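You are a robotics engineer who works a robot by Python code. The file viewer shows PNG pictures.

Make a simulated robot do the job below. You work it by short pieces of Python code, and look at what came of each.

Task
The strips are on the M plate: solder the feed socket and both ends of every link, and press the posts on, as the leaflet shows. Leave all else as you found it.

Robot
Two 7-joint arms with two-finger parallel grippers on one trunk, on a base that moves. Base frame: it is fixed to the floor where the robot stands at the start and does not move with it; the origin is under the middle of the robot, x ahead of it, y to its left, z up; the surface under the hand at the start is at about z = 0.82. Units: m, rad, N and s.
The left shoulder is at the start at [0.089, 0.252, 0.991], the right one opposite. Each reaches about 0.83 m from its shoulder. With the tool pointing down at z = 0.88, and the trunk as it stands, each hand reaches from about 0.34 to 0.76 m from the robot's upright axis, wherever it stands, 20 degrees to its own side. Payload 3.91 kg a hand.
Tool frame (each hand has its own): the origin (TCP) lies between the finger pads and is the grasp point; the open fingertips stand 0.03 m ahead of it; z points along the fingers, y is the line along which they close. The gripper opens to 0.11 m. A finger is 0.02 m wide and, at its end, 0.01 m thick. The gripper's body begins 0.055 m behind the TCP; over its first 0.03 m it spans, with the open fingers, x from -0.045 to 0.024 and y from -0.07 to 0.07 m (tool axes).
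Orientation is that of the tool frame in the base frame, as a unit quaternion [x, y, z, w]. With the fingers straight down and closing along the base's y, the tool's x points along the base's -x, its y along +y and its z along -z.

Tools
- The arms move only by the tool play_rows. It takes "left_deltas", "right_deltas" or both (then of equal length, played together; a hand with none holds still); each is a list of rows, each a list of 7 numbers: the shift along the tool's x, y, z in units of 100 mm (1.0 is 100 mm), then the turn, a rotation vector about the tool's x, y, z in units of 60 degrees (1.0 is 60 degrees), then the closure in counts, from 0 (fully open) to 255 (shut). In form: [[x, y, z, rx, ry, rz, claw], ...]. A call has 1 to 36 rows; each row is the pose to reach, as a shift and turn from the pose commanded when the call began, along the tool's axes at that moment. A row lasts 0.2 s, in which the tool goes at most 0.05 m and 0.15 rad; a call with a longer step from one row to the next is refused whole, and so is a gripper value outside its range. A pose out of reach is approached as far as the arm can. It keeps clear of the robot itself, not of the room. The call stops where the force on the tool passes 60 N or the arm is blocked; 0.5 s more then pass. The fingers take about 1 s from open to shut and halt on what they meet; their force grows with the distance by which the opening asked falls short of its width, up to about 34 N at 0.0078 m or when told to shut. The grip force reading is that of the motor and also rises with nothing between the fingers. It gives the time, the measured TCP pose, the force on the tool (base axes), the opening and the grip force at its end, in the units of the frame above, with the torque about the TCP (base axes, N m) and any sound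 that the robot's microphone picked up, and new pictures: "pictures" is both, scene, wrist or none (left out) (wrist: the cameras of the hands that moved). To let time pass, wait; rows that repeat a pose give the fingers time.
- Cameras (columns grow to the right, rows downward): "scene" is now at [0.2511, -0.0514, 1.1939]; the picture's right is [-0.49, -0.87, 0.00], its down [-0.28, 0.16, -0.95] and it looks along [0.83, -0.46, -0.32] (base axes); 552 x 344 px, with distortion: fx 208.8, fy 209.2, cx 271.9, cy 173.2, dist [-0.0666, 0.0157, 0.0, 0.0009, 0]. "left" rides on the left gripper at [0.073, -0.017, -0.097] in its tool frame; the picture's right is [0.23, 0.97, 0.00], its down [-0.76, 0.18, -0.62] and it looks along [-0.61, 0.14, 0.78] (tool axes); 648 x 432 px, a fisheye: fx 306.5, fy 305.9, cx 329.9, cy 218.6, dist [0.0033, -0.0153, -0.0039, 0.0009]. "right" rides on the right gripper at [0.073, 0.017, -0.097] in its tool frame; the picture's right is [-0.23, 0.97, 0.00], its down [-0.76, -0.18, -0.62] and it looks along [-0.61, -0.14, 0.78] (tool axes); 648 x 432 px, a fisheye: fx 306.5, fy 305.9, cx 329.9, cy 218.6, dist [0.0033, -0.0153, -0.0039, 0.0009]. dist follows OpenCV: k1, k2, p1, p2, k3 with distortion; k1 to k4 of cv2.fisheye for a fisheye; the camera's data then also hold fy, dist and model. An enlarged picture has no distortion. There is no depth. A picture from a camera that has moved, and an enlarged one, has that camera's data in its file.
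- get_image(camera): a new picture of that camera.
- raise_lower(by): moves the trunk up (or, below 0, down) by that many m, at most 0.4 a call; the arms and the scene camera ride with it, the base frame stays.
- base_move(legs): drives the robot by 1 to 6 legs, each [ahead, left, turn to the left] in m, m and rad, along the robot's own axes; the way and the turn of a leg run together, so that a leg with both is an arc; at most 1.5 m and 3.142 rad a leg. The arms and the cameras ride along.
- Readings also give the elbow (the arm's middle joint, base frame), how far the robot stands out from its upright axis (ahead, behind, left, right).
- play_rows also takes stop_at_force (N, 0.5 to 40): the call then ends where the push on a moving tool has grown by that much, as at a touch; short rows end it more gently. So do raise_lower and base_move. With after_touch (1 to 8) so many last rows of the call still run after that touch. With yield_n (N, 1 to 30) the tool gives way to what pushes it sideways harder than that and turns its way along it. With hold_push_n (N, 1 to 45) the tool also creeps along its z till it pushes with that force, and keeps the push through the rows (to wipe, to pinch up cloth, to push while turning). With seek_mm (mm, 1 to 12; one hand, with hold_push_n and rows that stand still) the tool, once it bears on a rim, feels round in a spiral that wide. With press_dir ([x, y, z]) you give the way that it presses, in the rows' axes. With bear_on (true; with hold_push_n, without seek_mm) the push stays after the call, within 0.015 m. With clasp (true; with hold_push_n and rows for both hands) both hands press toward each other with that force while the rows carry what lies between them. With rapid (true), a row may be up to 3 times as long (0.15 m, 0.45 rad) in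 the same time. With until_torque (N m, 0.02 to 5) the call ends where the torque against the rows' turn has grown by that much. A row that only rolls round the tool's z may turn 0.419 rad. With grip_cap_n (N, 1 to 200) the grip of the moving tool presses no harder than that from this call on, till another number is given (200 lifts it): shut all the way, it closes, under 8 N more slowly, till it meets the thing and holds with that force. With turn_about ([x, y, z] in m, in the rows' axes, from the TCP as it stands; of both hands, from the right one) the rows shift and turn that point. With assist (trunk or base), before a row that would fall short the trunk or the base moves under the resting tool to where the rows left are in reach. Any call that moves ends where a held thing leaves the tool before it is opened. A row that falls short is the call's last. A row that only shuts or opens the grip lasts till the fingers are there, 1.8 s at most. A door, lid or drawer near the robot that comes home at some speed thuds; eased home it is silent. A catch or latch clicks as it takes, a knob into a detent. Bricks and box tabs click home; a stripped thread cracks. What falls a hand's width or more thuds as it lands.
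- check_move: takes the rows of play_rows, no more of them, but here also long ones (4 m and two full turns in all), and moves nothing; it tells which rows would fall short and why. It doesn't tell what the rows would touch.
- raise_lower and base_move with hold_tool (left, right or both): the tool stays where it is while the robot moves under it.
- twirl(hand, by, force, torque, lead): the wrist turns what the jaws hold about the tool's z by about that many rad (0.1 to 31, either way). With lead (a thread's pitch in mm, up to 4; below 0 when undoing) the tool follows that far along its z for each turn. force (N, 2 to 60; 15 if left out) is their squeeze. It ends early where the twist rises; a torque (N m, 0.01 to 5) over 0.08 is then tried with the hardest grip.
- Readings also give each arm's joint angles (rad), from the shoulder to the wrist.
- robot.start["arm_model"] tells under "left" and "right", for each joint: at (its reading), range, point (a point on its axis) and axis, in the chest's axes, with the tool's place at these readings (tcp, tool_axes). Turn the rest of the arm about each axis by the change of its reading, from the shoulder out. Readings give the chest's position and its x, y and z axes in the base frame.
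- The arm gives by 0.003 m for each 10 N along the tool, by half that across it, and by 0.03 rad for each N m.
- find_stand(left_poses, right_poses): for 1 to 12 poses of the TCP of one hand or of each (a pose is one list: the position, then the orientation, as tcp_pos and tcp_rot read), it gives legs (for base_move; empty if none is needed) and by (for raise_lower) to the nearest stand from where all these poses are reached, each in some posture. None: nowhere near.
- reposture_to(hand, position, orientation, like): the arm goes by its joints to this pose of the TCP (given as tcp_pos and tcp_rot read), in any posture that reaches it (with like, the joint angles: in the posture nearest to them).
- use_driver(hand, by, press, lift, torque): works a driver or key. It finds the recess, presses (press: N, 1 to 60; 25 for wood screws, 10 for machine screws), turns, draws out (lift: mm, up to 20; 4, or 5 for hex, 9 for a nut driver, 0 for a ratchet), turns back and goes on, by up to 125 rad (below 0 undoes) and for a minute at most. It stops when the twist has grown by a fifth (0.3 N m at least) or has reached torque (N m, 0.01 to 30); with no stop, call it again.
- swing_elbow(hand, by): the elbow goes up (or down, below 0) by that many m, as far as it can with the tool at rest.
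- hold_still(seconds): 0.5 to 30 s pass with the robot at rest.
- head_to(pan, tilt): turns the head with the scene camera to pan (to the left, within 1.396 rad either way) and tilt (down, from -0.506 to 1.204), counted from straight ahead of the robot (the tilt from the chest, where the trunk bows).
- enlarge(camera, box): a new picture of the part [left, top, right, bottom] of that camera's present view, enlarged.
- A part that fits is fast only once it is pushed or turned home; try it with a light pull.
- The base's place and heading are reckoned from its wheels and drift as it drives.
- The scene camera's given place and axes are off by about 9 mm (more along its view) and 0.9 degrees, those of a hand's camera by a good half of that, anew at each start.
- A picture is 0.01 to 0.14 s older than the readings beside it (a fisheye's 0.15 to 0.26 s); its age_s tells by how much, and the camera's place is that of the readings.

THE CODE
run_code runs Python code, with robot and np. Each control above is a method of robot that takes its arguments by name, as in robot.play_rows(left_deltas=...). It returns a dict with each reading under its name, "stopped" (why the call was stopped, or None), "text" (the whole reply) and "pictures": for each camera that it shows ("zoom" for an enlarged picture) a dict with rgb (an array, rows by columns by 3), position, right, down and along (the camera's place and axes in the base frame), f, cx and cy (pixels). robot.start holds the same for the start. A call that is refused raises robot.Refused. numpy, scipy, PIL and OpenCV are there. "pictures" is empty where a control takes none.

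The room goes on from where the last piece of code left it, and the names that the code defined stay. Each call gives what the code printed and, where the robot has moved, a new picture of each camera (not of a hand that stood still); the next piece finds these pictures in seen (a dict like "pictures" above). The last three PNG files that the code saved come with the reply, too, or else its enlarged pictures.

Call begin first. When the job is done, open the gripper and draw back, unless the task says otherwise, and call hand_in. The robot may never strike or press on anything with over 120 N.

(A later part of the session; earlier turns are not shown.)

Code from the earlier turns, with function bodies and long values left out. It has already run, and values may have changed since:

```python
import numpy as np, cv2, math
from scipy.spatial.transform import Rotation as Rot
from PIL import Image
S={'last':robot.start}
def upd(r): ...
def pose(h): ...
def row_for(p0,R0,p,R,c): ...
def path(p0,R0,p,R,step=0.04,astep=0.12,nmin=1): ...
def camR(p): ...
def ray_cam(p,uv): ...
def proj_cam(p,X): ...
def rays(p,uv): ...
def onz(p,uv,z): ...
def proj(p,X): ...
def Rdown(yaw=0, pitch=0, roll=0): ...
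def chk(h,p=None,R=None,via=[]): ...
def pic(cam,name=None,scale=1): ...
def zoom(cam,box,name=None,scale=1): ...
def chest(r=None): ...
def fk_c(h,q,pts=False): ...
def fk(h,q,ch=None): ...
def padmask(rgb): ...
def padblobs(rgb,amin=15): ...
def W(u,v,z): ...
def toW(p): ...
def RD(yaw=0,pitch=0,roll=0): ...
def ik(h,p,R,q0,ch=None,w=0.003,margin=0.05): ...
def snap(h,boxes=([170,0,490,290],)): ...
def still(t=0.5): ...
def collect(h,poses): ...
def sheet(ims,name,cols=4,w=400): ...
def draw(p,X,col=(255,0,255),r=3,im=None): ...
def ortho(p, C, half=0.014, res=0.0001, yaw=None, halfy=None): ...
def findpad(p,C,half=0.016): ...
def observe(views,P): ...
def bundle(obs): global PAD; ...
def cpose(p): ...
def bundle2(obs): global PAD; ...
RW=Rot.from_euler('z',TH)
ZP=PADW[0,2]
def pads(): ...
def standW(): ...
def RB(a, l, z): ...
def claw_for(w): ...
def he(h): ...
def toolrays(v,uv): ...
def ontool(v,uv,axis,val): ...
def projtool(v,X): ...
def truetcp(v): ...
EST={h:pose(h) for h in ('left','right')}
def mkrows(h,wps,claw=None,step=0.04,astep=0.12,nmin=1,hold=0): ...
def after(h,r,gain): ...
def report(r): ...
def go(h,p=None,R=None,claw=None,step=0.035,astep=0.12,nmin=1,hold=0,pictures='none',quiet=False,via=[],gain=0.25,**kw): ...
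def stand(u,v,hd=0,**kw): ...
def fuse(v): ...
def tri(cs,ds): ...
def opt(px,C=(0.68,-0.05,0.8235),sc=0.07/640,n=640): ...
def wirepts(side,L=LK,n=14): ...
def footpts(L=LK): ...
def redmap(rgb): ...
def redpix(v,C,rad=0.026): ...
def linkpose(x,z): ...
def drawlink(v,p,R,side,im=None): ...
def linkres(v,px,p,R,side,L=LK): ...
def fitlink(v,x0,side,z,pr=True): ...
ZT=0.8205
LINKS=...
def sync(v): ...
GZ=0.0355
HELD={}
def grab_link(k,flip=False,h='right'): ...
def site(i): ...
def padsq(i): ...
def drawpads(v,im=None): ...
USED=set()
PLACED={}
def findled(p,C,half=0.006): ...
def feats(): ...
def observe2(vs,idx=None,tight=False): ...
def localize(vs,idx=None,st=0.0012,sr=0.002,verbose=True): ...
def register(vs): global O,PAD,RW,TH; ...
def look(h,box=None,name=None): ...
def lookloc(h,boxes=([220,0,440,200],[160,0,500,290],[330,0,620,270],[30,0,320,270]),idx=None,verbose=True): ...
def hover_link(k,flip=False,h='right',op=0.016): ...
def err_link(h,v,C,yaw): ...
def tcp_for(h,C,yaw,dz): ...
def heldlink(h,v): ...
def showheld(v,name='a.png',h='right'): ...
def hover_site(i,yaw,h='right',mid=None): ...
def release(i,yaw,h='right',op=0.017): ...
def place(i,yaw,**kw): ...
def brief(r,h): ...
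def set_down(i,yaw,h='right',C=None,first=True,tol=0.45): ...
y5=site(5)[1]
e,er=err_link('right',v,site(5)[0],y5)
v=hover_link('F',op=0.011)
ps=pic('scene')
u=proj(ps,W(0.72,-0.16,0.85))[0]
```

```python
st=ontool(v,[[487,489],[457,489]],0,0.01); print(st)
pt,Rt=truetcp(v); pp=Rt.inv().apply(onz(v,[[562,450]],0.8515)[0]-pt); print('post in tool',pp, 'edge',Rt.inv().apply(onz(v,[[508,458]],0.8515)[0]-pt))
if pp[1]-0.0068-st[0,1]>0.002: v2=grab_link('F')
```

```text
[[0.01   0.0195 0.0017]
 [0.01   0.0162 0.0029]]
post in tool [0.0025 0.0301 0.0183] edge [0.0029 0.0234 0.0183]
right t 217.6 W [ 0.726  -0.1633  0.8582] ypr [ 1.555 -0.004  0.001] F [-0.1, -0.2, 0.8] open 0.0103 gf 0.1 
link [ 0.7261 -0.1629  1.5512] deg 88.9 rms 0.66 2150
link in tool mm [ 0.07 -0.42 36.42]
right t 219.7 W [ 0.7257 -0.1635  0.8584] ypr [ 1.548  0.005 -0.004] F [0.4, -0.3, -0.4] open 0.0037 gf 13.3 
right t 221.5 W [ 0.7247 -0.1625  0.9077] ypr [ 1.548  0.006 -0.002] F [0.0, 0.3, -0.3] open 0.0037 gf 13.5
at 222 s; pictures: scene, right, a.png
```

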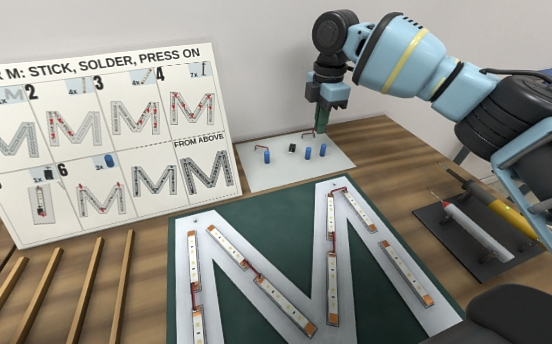

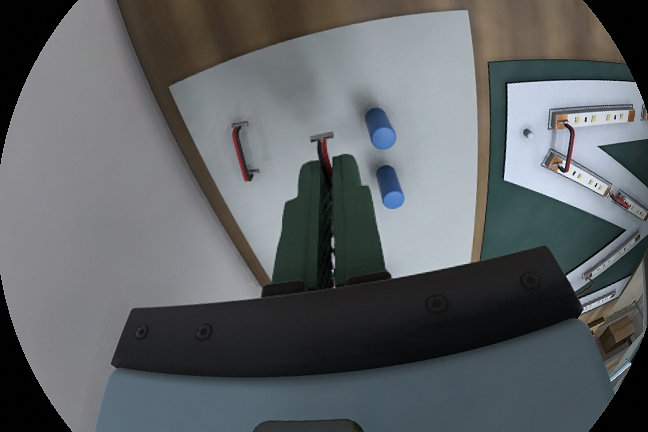

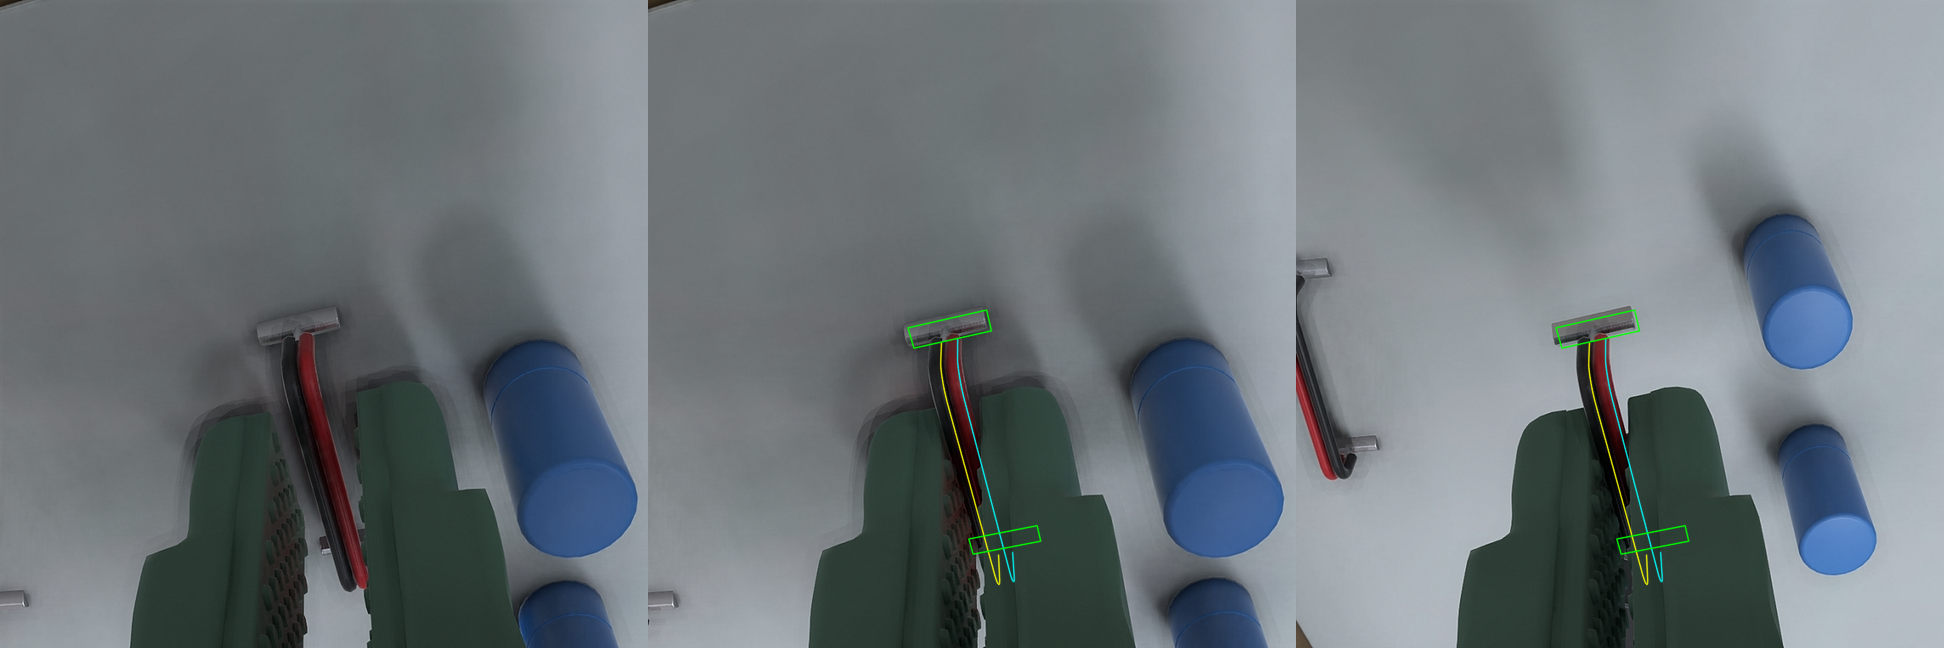

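```python
HELD['right']['rel'][:2]+=[0.0003,-0.0003]
def place(i,yaw,**kw):
    v=hover_site(i,yaw,**kw); v=set_down(i,yaw,tol=0.6); showheld(v,'b.png')
    e,er=err_link('right',v,site(i)[0],yaw)
    if np.hypot(e[0],e[1])<0.8: release(i,yaw)
place(1,site(1)[1]+np.pi,mid=[(W(0.55,-0.03,0.925),None)])
```

```text
loc n 38 shift mm [-1.37 -1.22 -0.2 ] rot mrad [ 0.6 -0.3  1. ] res 0.16
   link off by mm [-0.98  0.36 26.27] rot mrad [-1.1 -2.3  2.2]
   loc n 28 shift mm [-0.16 -0.76  0.7 ] rot mrad [ 0.6 -1.7  0.6] res 0.17
   link off by mm [-0.42  0.32  4.24] rot mrad [-1.3 -1.9  2.2]
   link off by mm [ 1.08 -0.18  0.76] rot mrad [-1.4 -2.4  2. ]
   link off by mm [-0.42 -0.39  0.86] rot mrad [-1.2 -2.1  2.1]
   link off by mm [-0.42 -0.39  0.86] rot mrad [-1.2 -2.1  2.1]
   loc n 30 shift mm [-1.06 -1.19  0.73] rot mrad [ 1.2 -0.3 -1.1] res 0.15
link [0.5588 0.1572 1.5764] deg 90.3 rms 0.6 1607
placed off mm [-0.45 -0.01] deg 0.24
at 235 s; pictures: scene, right, b.png, a.png
```

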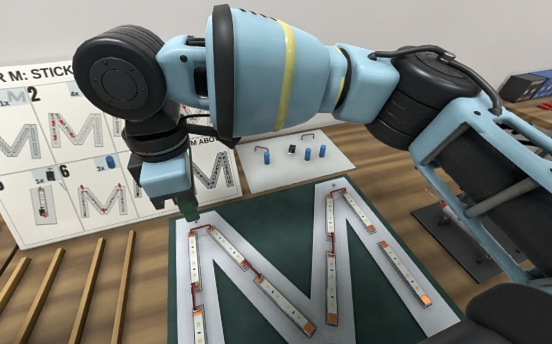

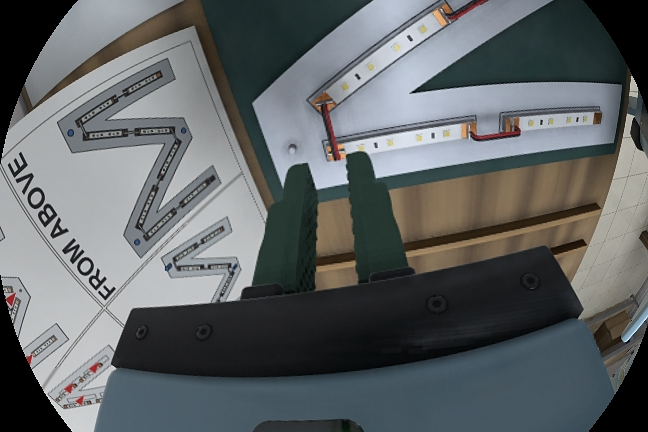

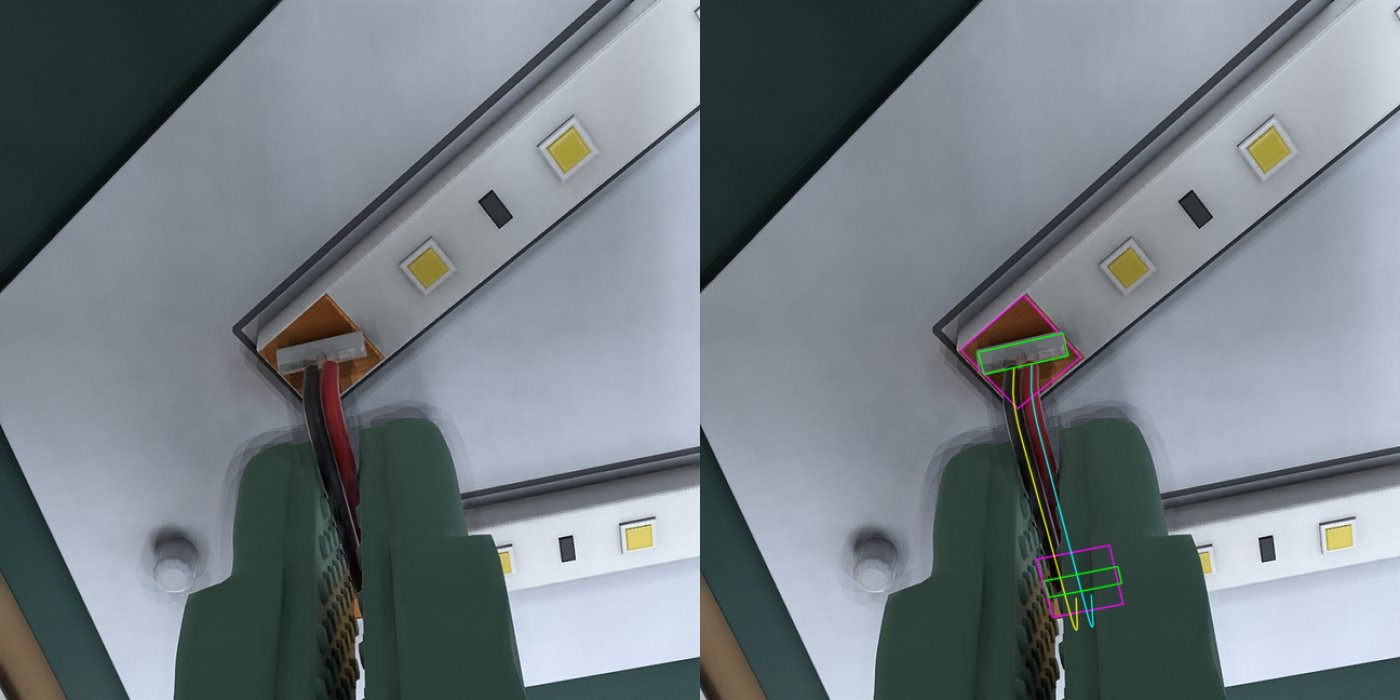

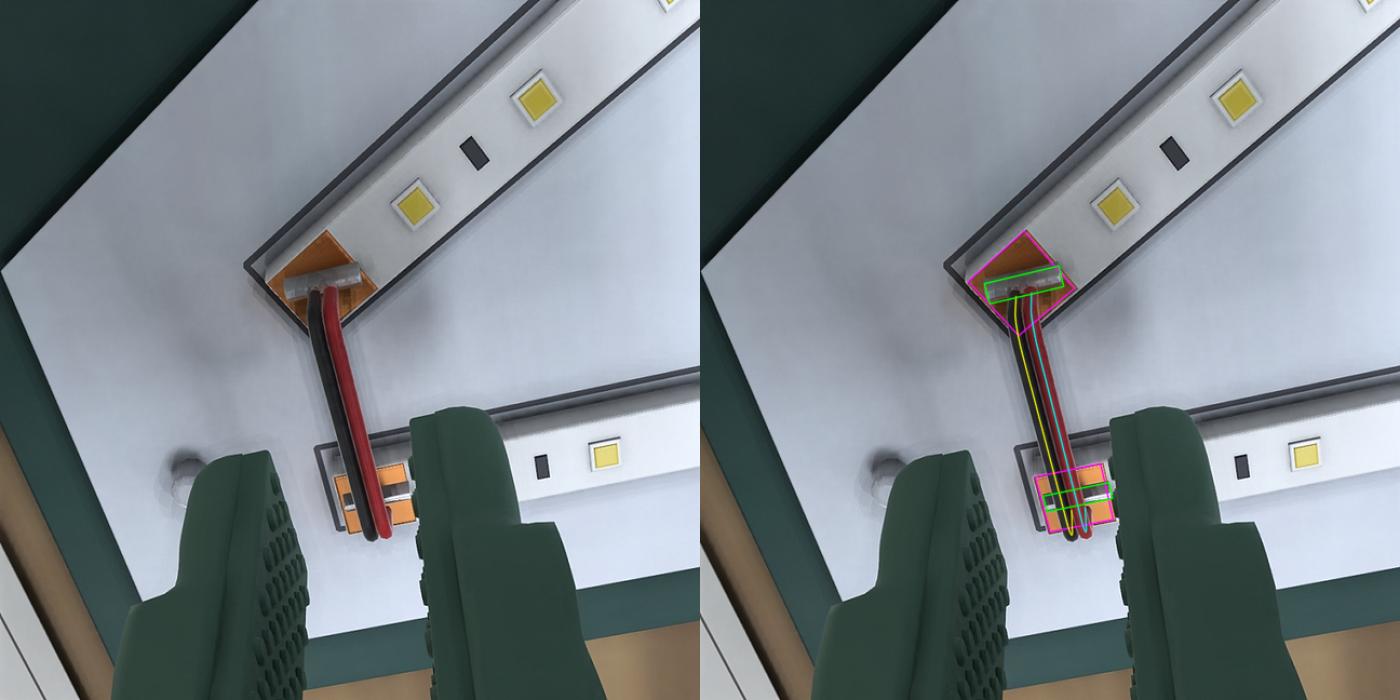

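```python
def boxpts(x,y,z,n=5): return np.array([[a,b,c] for a in np.linspace(*x,n) for b in np.linspace(*y,2*n) for c in np.linspace(*z,n)])
sph=np.array([[np.cos(a)*np.cos(b),np.sin(a)*np.cos(b),np.sin(b)] for a in np.linspace(0,6.28,16) for b in np.linspace(-1.5,1.5,9)])
def hull(h):
    s=1 if h=='right' else -1
    return np.r_[boxpts((-0.025,0.025),(-0.073,0.073),(-0.085,-0.055)),boxpts((-0.028,0.028),(-0.068,0.068),(-0.118,-0.085)),boxpts((-0.048,0),(-0.035,0.035),(-0.118,-0.068)),boxpts((0.06,0.11),(s*0.02-0.024,s*0.02+0.024),(-0.135,-0.082)),sph*0.068+[0,0,-0.189]]
def clearance(h,p,R):
    P=toW(p+R.apply(hull(h)))
    a=np.array([0.627,0.822]); b=np.array([0.787,1.08]); d=b-a; t=np.clip(((P[:,[0,2]]-a)@d)/(d@d),0,1)
    duz=np.linalg.norm(P[:,[0,2]]-(a+t[:,None]*d),axis=1); dv=np.maximum(np.maximum(0.0647-P[:,1],P[:,1]-0.485),0)
    return dict(maxu=round(P[:,0].max(),4),leaf=round(np.hypot(duz,dv).min(),4),minz=round(P[:,2].min(),4))
def tilted_tcp(x,z,yaw,pitch,depth=0.006,dz=0):
    R=RD(yaw,pitch); return W(x[0],x[1],z+0.0135+dz)-R.apply([0,0,0.03-depth/np.cos(pitch)]),R
x=LINKS['A'][0]
for pit in (0.3,0.45,0.55):
    for dz in (0,0.045): print(pit,dz,clearance('right',*tilted_tcp(x,ZT,x[2],pit,dz=dz)))
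x=LINKS['E'][0]
for pit in (0.25,0.35):
    print('E',pit,clearance('right',*tilted_tcp(x,ZT,x[2]-np.pi/2,pit,depth=0.008)))
x=LINKS['B'][0]; print('B was',clearance('right',W(x[0],x[1],ZT+GZ),RD(x[2])))
```

```text
0.3 0 {'maxu': np.float64(0.8242), 'leaf': np.float64(0.0425), 'minz': np.float64(0.9018)}
0.3 0.045 {'maxu': np.float64(0.8242), 'leaf': np.float64(0.0387), 'minz': np.float64(0.9468)}
0.45 0 {'maxu': np.float64(0.8168), 'leaf': np.float64(0.0498), 'minz': np.float64(0.881)}
0.45 0.045 {'maxu': np.float64(0.8168), 'leaf': np.float64(0.0492), 'minz': np.float64(0.926)}
0.55 0 {'maxu': np.float64(0.8121), 'leaf': np.float64(0.0553), 'minz': np.float64(0.866)}
0.55 0.045 {'maxu': np.float64(0.8121), 'leaf': np.float64(0.056), 'minz': np.float64(0.911)}
E 0.25 {'maxu': np.float64(0.8125), 'leaf': np.float64(0.1528), 'minz': np.float64(0.9022)}
E 0.35 {'maxu': np.float64(0.8027), 'leaf': np.float64(0.1503), 'minz': np.float64(0.8935)}
B was {'maxu': np.float64(0.7355), 'leaf': np.float64(0.0173), 'minz': np.float64(0.911)}
at 235 s; pictures: none, as the robot has not moved
```

```python
h='right'; x,sd=LINKS['A']; pit=0.45
p,R=tilted_tcp(x,ZT,x[2],pit,dz=0.045)
via=[(W(0.54,-0.04,0.93),RD(1.2,0.1)),(W(0.66,-0.08,0.93),R),(p+[0,0,0.02],R)]
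print(chk(h,*tilted_tcp(x,ZT,x[2],pit),via))
go(h,p,R,via=via,claw=claw_for(0.016),hold=1,stop_at_force=8) if False else go(h,via[1][0],R,via=via[:1],claw=claw_for(0.016))
go(h,p,R,step=0.01,stop_at_force=6)
v=look(h,[240,0,420,200]); sync(v); x=fitlink(v,np.array(x),sd,ZT)
go(h,*tilted_tcp(x,ZT,x[2],pit,dz=0.016),gain=0,step=0.01,stop_at_force=6)
v=look(h); sync(v); x=fitlink(v,np.array(x),sd,ZT); LINKS['A']=(list(x),sd)
Image.fromarray(drawlink(v,*linkpose(x,ZT),sd)).save('a.png')
```

```text
every row is in reach
right t 237.6 W [ 0.6585 -0.0811  0.9296] ypr [0.915 0.453 0.006] F [0.0, 0.1, -0.6] open 0.0168 gf 0.0 
right t 242.7 W [ 0.7605 -0.0282  0.8989] ypr [0.915 0.453 0.006] F [0.1, 0.3, 0.0] open 0.0168 gf 0.0 
link [ 0.767  -0.0179  0.9215] deg 52.8 rms 0.62 1690
right t 244.9 W [ 0.7609 -0.0272  0.8696] ypr [0.924 0.446 0.002] F [-0.5, -0.4, -0.1] open 0.0168 gf 0.1 
link [ 0.7676 -0.0172  0.9214] deg 52.8 rms 0.59 1588
at 245 s; pictures: scene, right, a.png
```

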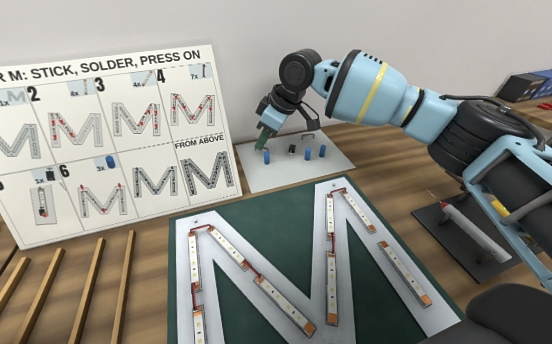

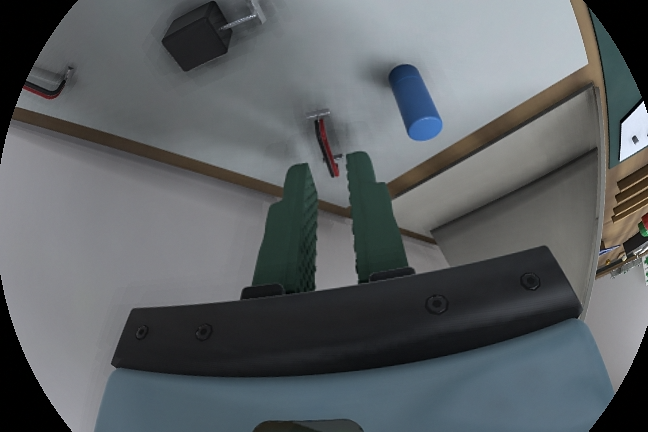

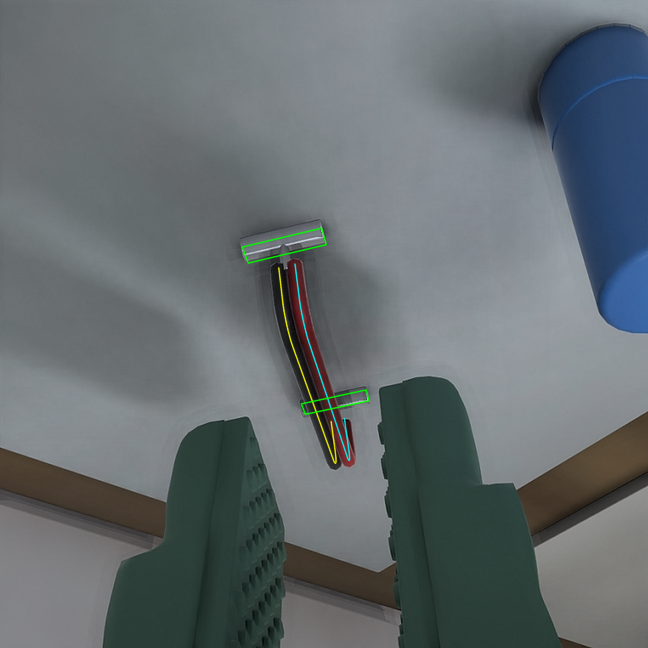

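```python
ZT2=0.8213
x=fitlink(v,np.array(x),sd,ZT2)
go(h,*tilted_tcp(x,ZT2,x[2],pit),gain=0,step=0.005,stop_at_force=4)
go(h,claw=255,hold=4,gain=0,grip_cap_n=12)
va=look(h)
go(h,EST[h][0]+[0,0,0.05],step=0.015,gain=0); vb=look(h)
xs=[0.662,-0.062,0.35]
p,R=tilted_tcp(xs,ZT2,xs[2],pit)
print(clearance(h,p,R),chk(h,p,R,[(p+[0,0,0.05],R)]))
go(h,p+[0,0,0.01],R,via=[(p+[0,0,0.05],R)],step=0.02)
go(h,p-[0,0,0.003],R,step=0.001,stop_at_force=2.0,gain=0)
vc=look(h); sheet([va['rgb'],vb['rgb'],vc['rgb']],'a.png',3,600)
```

```text
link [ 0.7668 -0.018   0.9205] deg 52.7 rms 0.58 1588
right t 246.4 W [ 0.7606 -0.0251  0.8558] ypr [0.922 0.446 0.003] F [-0.1, -0.1, -0.3] open 0.0168 gf 0.1 
right t 248.2 W [ 0.762  -0.0272  0.8555] ypr [0.922 0.446 0.003] F [0.6, -0.7, 0.3] open 0.0034 gf 14.8 
right t 249.8 W [ 0.7597 -0.0262  0.9059] ypr [0.922 0.446 0.003] F [-0.4, 0.0, -0.2] open 0.0034 gf 15.0 
{'maxu': np.float64(0.6773), 'leaf': np.float64(0.08), 'minz': np.float64(0.8818)} every row is in reach
right t 252.4 W [ 0.6511 -0.0664  0.8657] ypr [ 0.353  0.454 -0.001] F [-0.6, -0.2, -0.1] open 0.0034 gf 15.0 
right t 255.4 W [ 0.6513 -0.0664  0.8558] ypr [ 0.353  0.454 -0.001] F [-0.1, 0.8, -0.8] open 0.0034 gf 14.7 STOP
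   >> stopped in row 13 (right hand): the force on the tool changed by as much as was asked; the commanded pose now lies on the row's line, as far along as the tool got
at 256 s; pictures: scene, right, a.png
```

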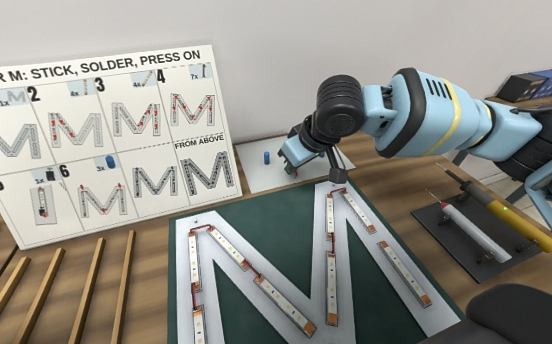

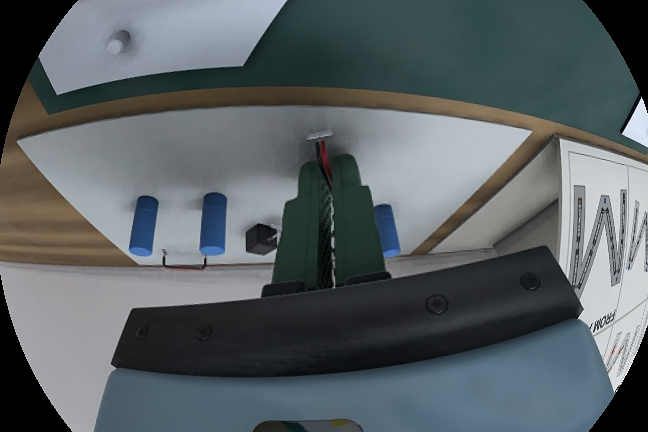

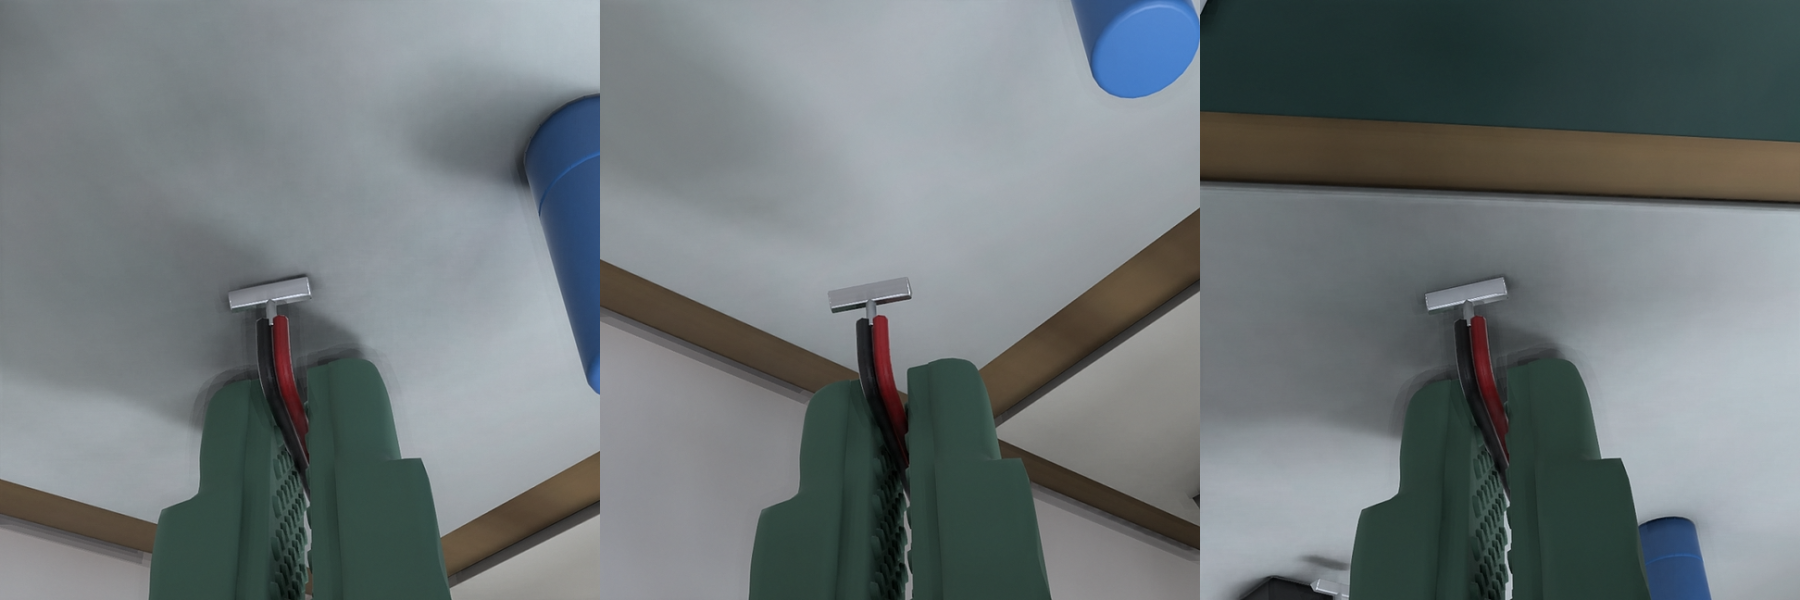

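```python
go(h,claw=claw_for(0.017),hold=3,gain=0,quiet=True)
go(h,EST[h][0]+[0,0,0.05],step=0.01,quiet=True)
LINKS['A']=(xs,1)
v=hover_link('A'); v2=grab_link('A')
```

```text
link [ 0.66   -0.0625  0.3549] deg 20.3 rms 0.61 2107
link [ 0.6605 -0.0617  0.3526] deg 20.2 rms 0.58 1703
link in tool mm [-0.33  0.54 49.59]
right t 263.5 W [ 0.6597 -0.063   0.8554] ypr [ 0.355 -0.004  0.002] F [0.5, 0.2, 0.2] open 0.0167 gf 0.1 
link [ 0.66   -0.062   0.3523] deg 20.2 rms 0.58 1944
link in tool mm [-0.22  0.15 35.19]
right t 266.2 W [ 0.6595 -0.0631  0.8555] ypr [ 0.355 -0.004  0.002] F [0.2, 1.2, -0.7] open 0.0035 gf 14.4 
right t 268.0 W [ 0.66   -0.0639  0.905 ] ypr [ 0.355 -0.004  0.002] F [0.1, 1.2, 0.2] open 0.0035 gf 14.8
at 268 s; pictures: scene, right, a.png
```

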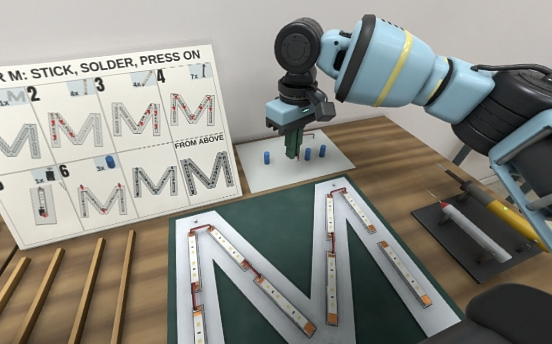

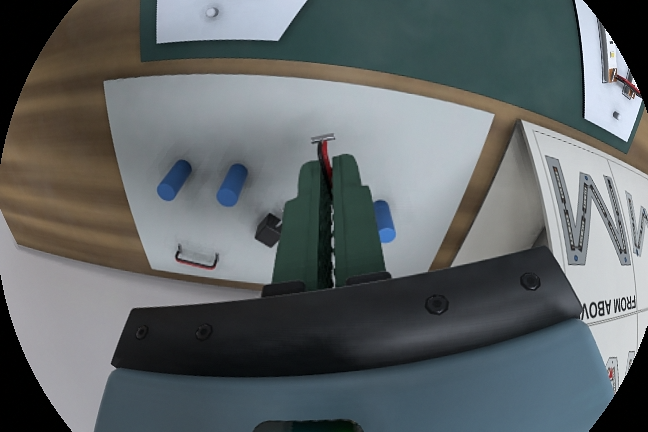

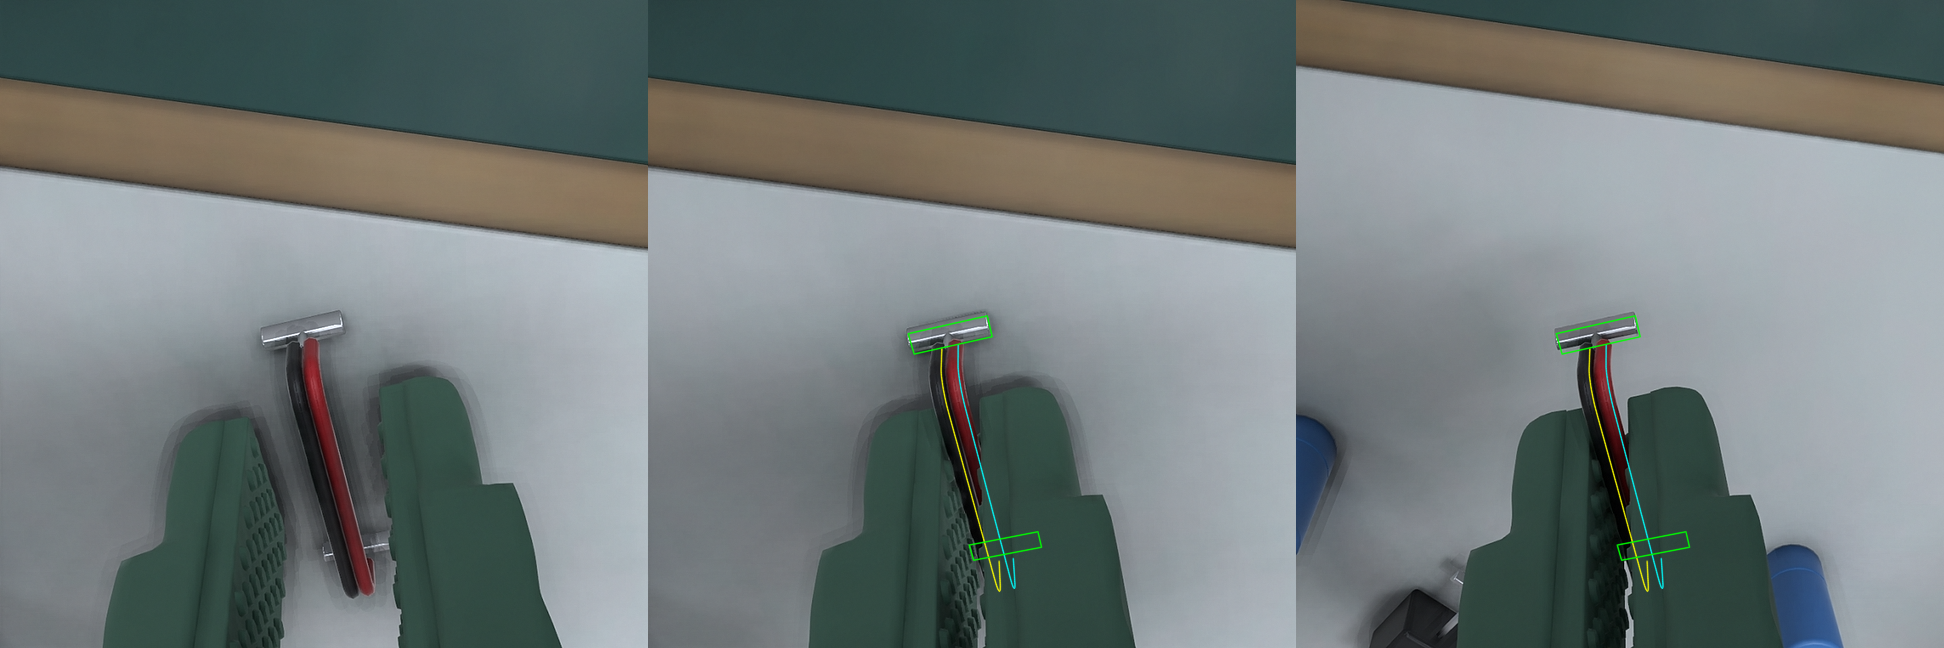

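```python
HELD['right']['rel'][:2]+=[0.0003,-0.0002]
y6=site(6)[1]+np.pi; y6=(y6+np.pi)%(2*np.pi)-np.pi; print(y6)
place(6,y6)
```

```text
0.0009275964577106777
   loc n 39 shift mm [ 1.41  0.7  -1.22] rot mrad [ 2.8  1.3 -0.5] res 0.13
   link off by mm [ 1.07  1.2  23.94] rot mrad [-3.5  3.4 -1.4]
   loc n 32 shift mm [1.22 0.74 0.23] rot mrad [-0.7 -0.2 -0.4] res 0.11
   link off by mm [0.19 0.56 4.49] rot mrad [ 1.1 -7.5 -1.3]
   link off by mm [-0.09 -0.37  1.53] rot mrad [ 0.9 -7.3 -1. ]
   link off by mm [-0.09 -0.37  1.53] rot mrad [ 0.9 -7.3 -1. ]
   loc n 41 shift mm [ 1.64  1.31 -0.34] rot mrad [ 1.   1.8 -0.1] res 0.13
link [ 0.4478 -0.143   0.0007] deg 0.0 rms 0.6 1570
placed off mm [ 0.01 -0.4 ] deg -0.01
at 279 s; pictures: scene, right, b.png, a.png
```

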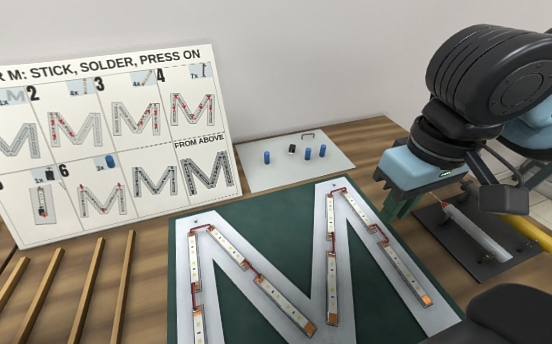

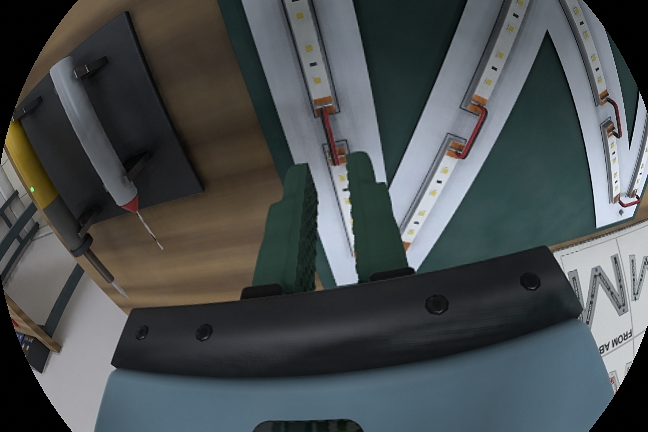

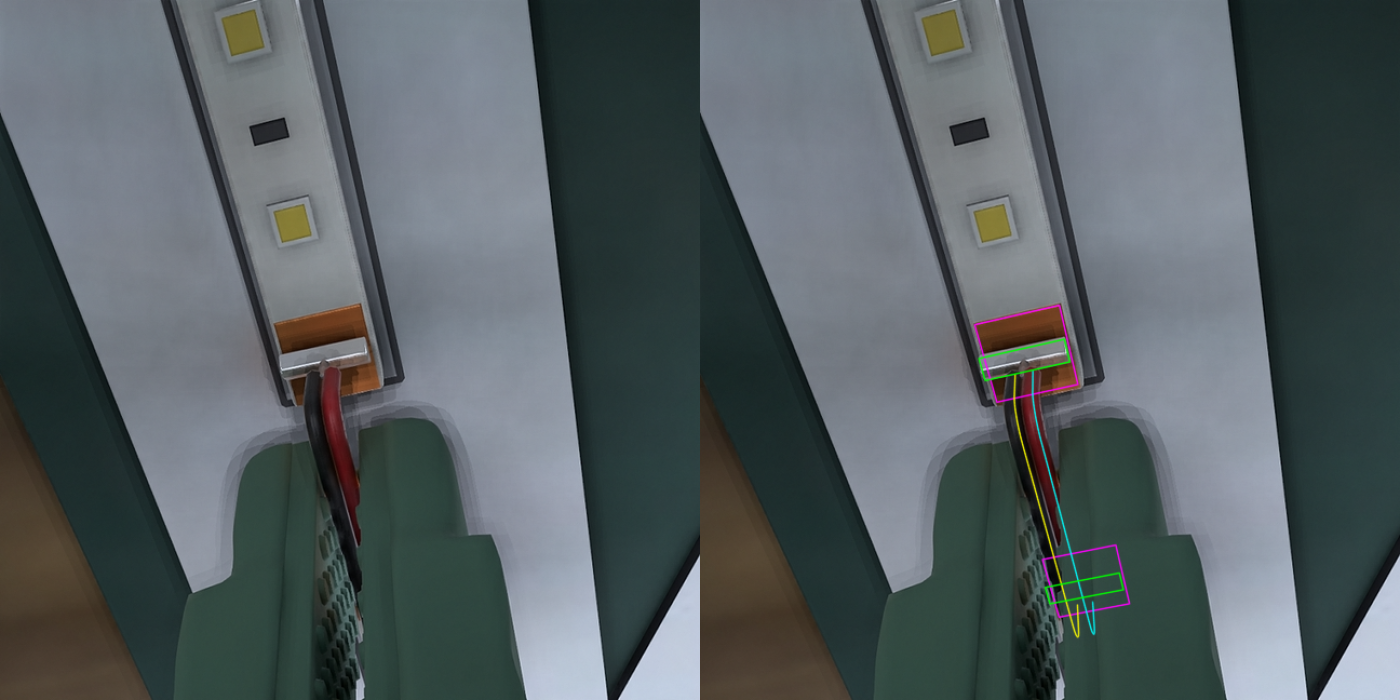

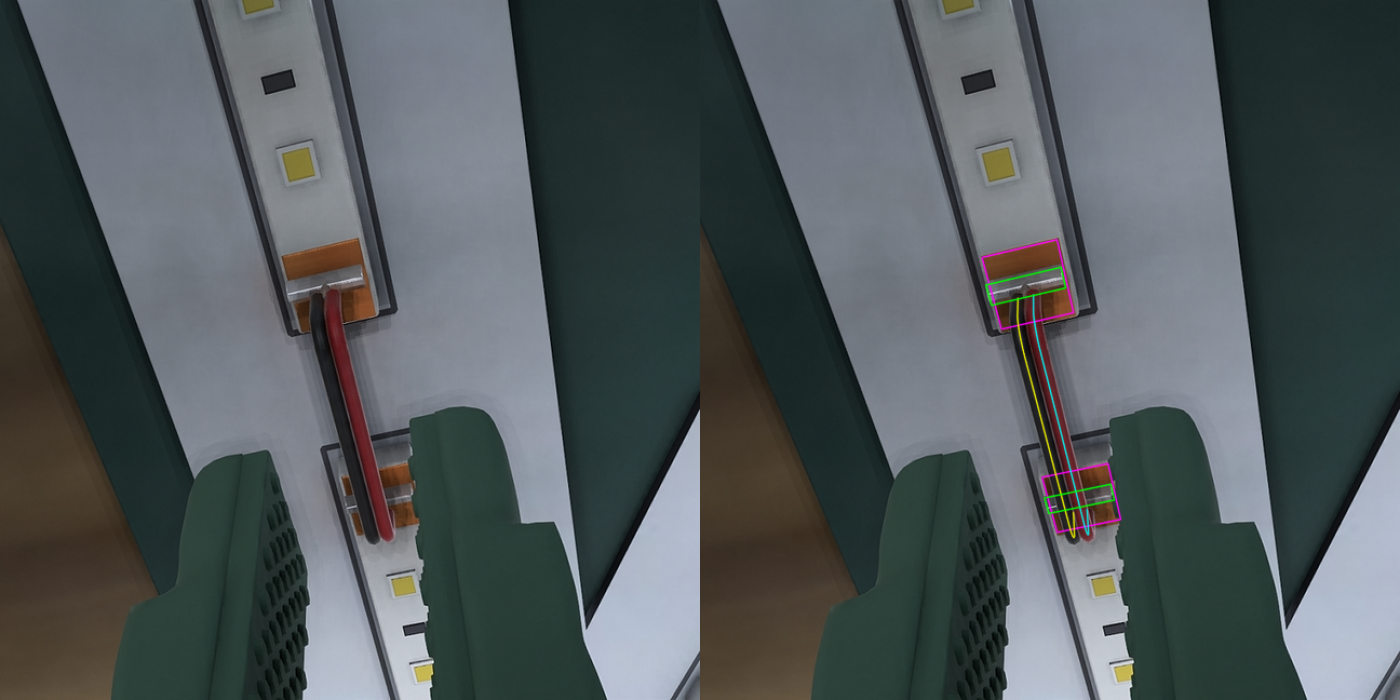

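```python
x,sd=LINKS['E']; pit=0.3; yw=x[2]-np.pi/2
p,R=tilted_tcp(x,ZT2,yw,pit,depth=0.008,dz=0.045)
via=[(W(0.68,-0.15,0.93),R),(p+[0,0,0.02],R)]
print(clearance(h,p,R),chk(h,*tilted_tcp(x,ZT2,yw,pit,depth=0.008),via))
go(h,via[0][0],R,claw=claw_for(0.052))
go(h,p,R,step=0.01,stop_at_force=6)
v=look(h,[230,0,430,200]); sync(v); x=fitlink(v,np.array(x),sd,ZT2)
go(h,*tilted_tcp(x,ZT2,x[2]-np.pi/2,pit,depth=0.008,dz=0.016),gain=0,step=0.01,stop_at_force=6)
v=look(h); sync(v); x=fitlink(v,np.array(x),sd,ZT2); LINKS['E']=(list(x),sd)
Image.fromarray(drawlink(v,*linkpose(x,ZT2),sd)).save('a.png')
```

```text
{'maxu': np.float64(0.8076), 'leaf': np.float64(0.1489), 'minz': np.float64(0.9456)} every row is in reach
right t 280.5 W [ 0.6814 -0.1518  0.9285] ypr [-0.158  0.288 -0.003] F [0.0, 0.5, 0.4] open 0.0526 gf 0.0 
right t 284.9 W [ 0.7752 -0.1628  0.899 ] ypr [-0.158  0.291 -0.005] F [0.5, 0.7, -0.5] open 0.0526 gf 0.1 
link [ 0.7834 -0.1666  1.412 ] deg 80.9 rms 0.52 1289
right t 286.9 W [ 0.7758 -0.165   0.87  ] ypr [-0.162  0.304  0.003] F [-0.1, 0.1, -0.3] open 0.0526 gf 0.0 
link [ 0.7825 -0.1659  1.4135] deg 81.0 rms 0.42 2414
at 287 s; pictures: scene, right, a.png
```

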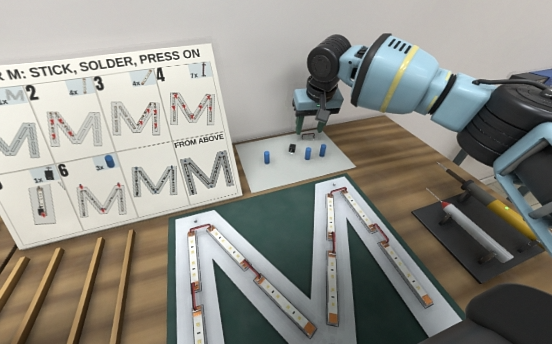

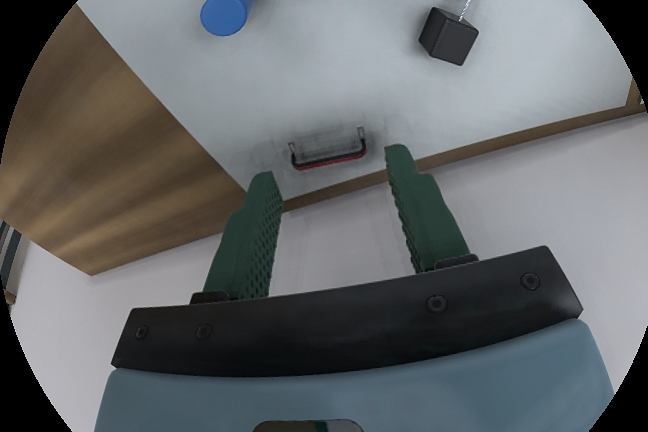

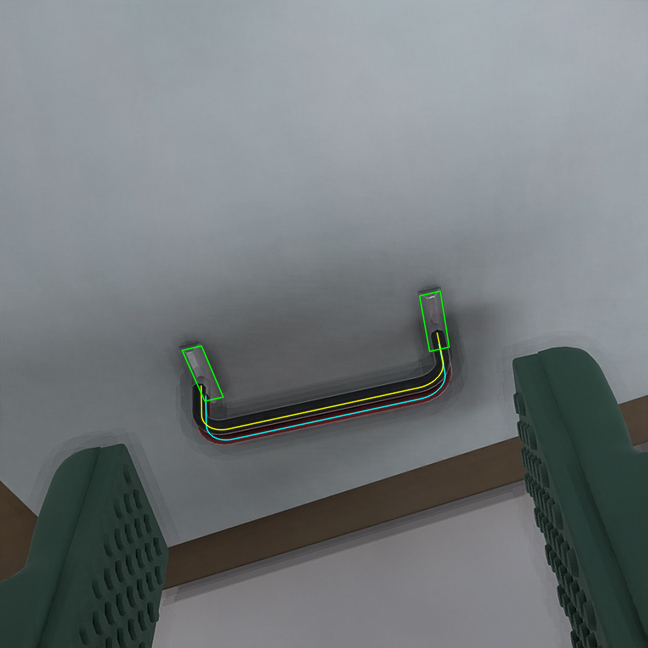

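```python
go(h,*tilted_tcp(x,ZT2,x[2]-np.pi/2,pit,depth=0.008),gain=0,step=0.005,stop_at_force=4)
v0=look(h)
go(h,claw=claw_for(0.043),hold=2,gain=0,quiet=True)
go(h,claw=255,hold=6,gain=0,grip_cap_n=6)
va=look(h); pE=EST[h]
go(h,EST[h][0]+[0,0,0.05],step=0.012,gain=0); vb=look(h)
sheet([v0['rgb'],va['rgb'],vb['rgb']],'a.png',3,600)
```

```text
right t 288.6 W [ 0.7768 -0.1651  0.8557] ypr [-0.162  0.306  0.004] F [-0.1, -0.2, 1.2] open 0.0526 gf 0.0 
right t 292.1 W [ 0.7771 -0.1667  0.8561] ypr [-0.153  0.304  0.002] F [0.2, 0.3, 0.8] open 0.0377 gf 7.4 
right t 294.0 W [ 0.776  -0.1673  0.906 ] ypr [-0.154  0.303  0.004] F [1.3, -0.3, -0.7] open 0.0378 gf 7.1
at 295 s; pictures: scene, right, a.png
```

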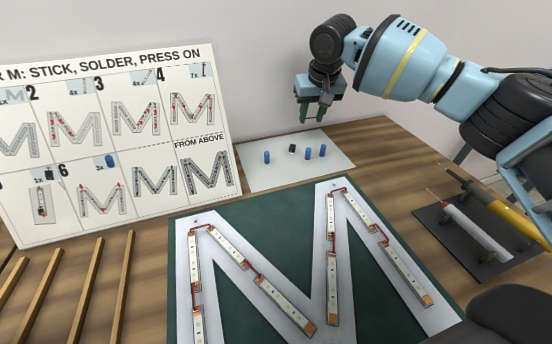

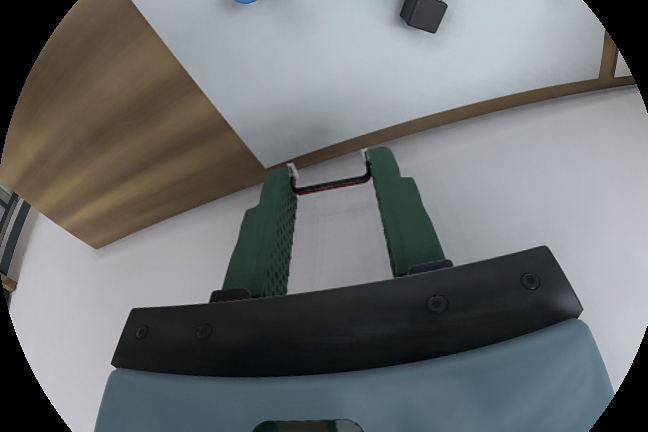

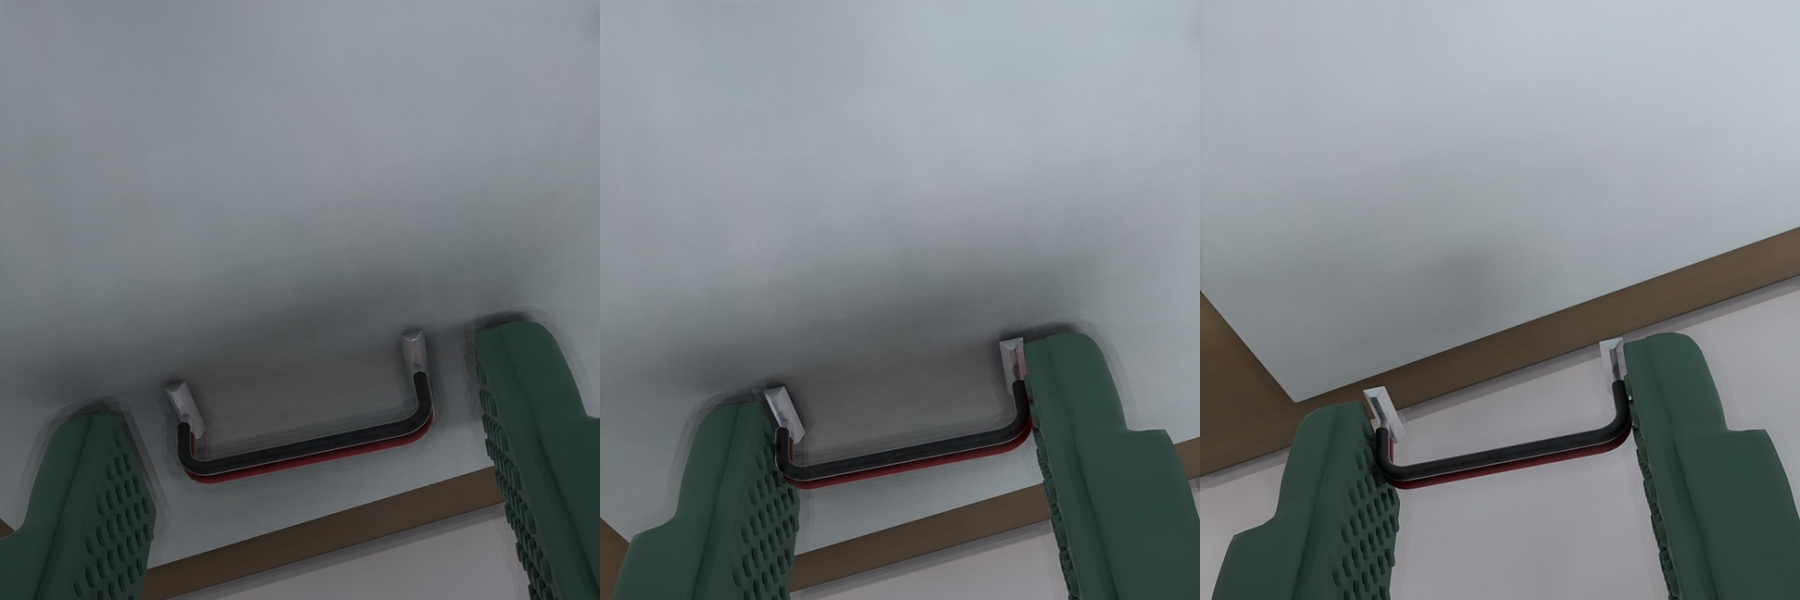

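```python
xs=[0.672,-0.066]; yw=np.radians(75)
p,R=tilted_tcp(xs,ZT2,yw,pit,depth=0.008)
via=[(EST[h][0]+[0,0,0.02],None),(W(0.69,-0.13,0.925),None),(p+[0,0,0.06],R)]
print(clearance(h,p,R),chk(h,p,R,via))
go(h,p+[0,0,0.006],R,via=via,step=0.02)
go(h,p-[0,0,0.002],R,step=0.0005,stop_at_force=2.0,gain=0)
vc=look(h)
go(h,claw=claw_for(0.05),hold=3,gain=0,quiet=True)
go(h,EST[h][0]+[0,0,0.05],step=0.01,quiet=True)
vd=look(h,[230,0,430,200]); sheet([vc['rgb'],vd['rgb']],'a.png',2,600)
LINKS['E']=([xs[0],xs[1],yw-np.pi/2],1); print(fitlink(vd,np.array(LINKS['E'][0]),1,ZT2))
```

```text
{'maxu': np.float64(0.7428), 'leaf': np.float64(0.1119), 'minz': np.float64(0.9006)} every row is in reach
right t 299.6 W [ 0.6707 -0.0728  0.8626] ypr [1.31  0.301 0.001] F [0.0, -0.9, 0.6] open 0.0377 gf 7.3 
right t 303.5 W [ 0.6705 -0.0746  0.8556] ypr [1.31  0.301 0.001] F [0.4, -0.1, 0.2] open 0.0377 gf 7.7 STOP
   >> stopped in row 17 (right hand): the force on the tool changed by as much as was asked; the commanded pose now lies on the row's line, as far along as the tool got
link [ 0.6721 -0.0679 -0.2619] deg -15.0 rms 0.55 1354
[ 0.6721 -0.0679 -0.2619]
at 307 s; pictures: scene, right, a.png
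```

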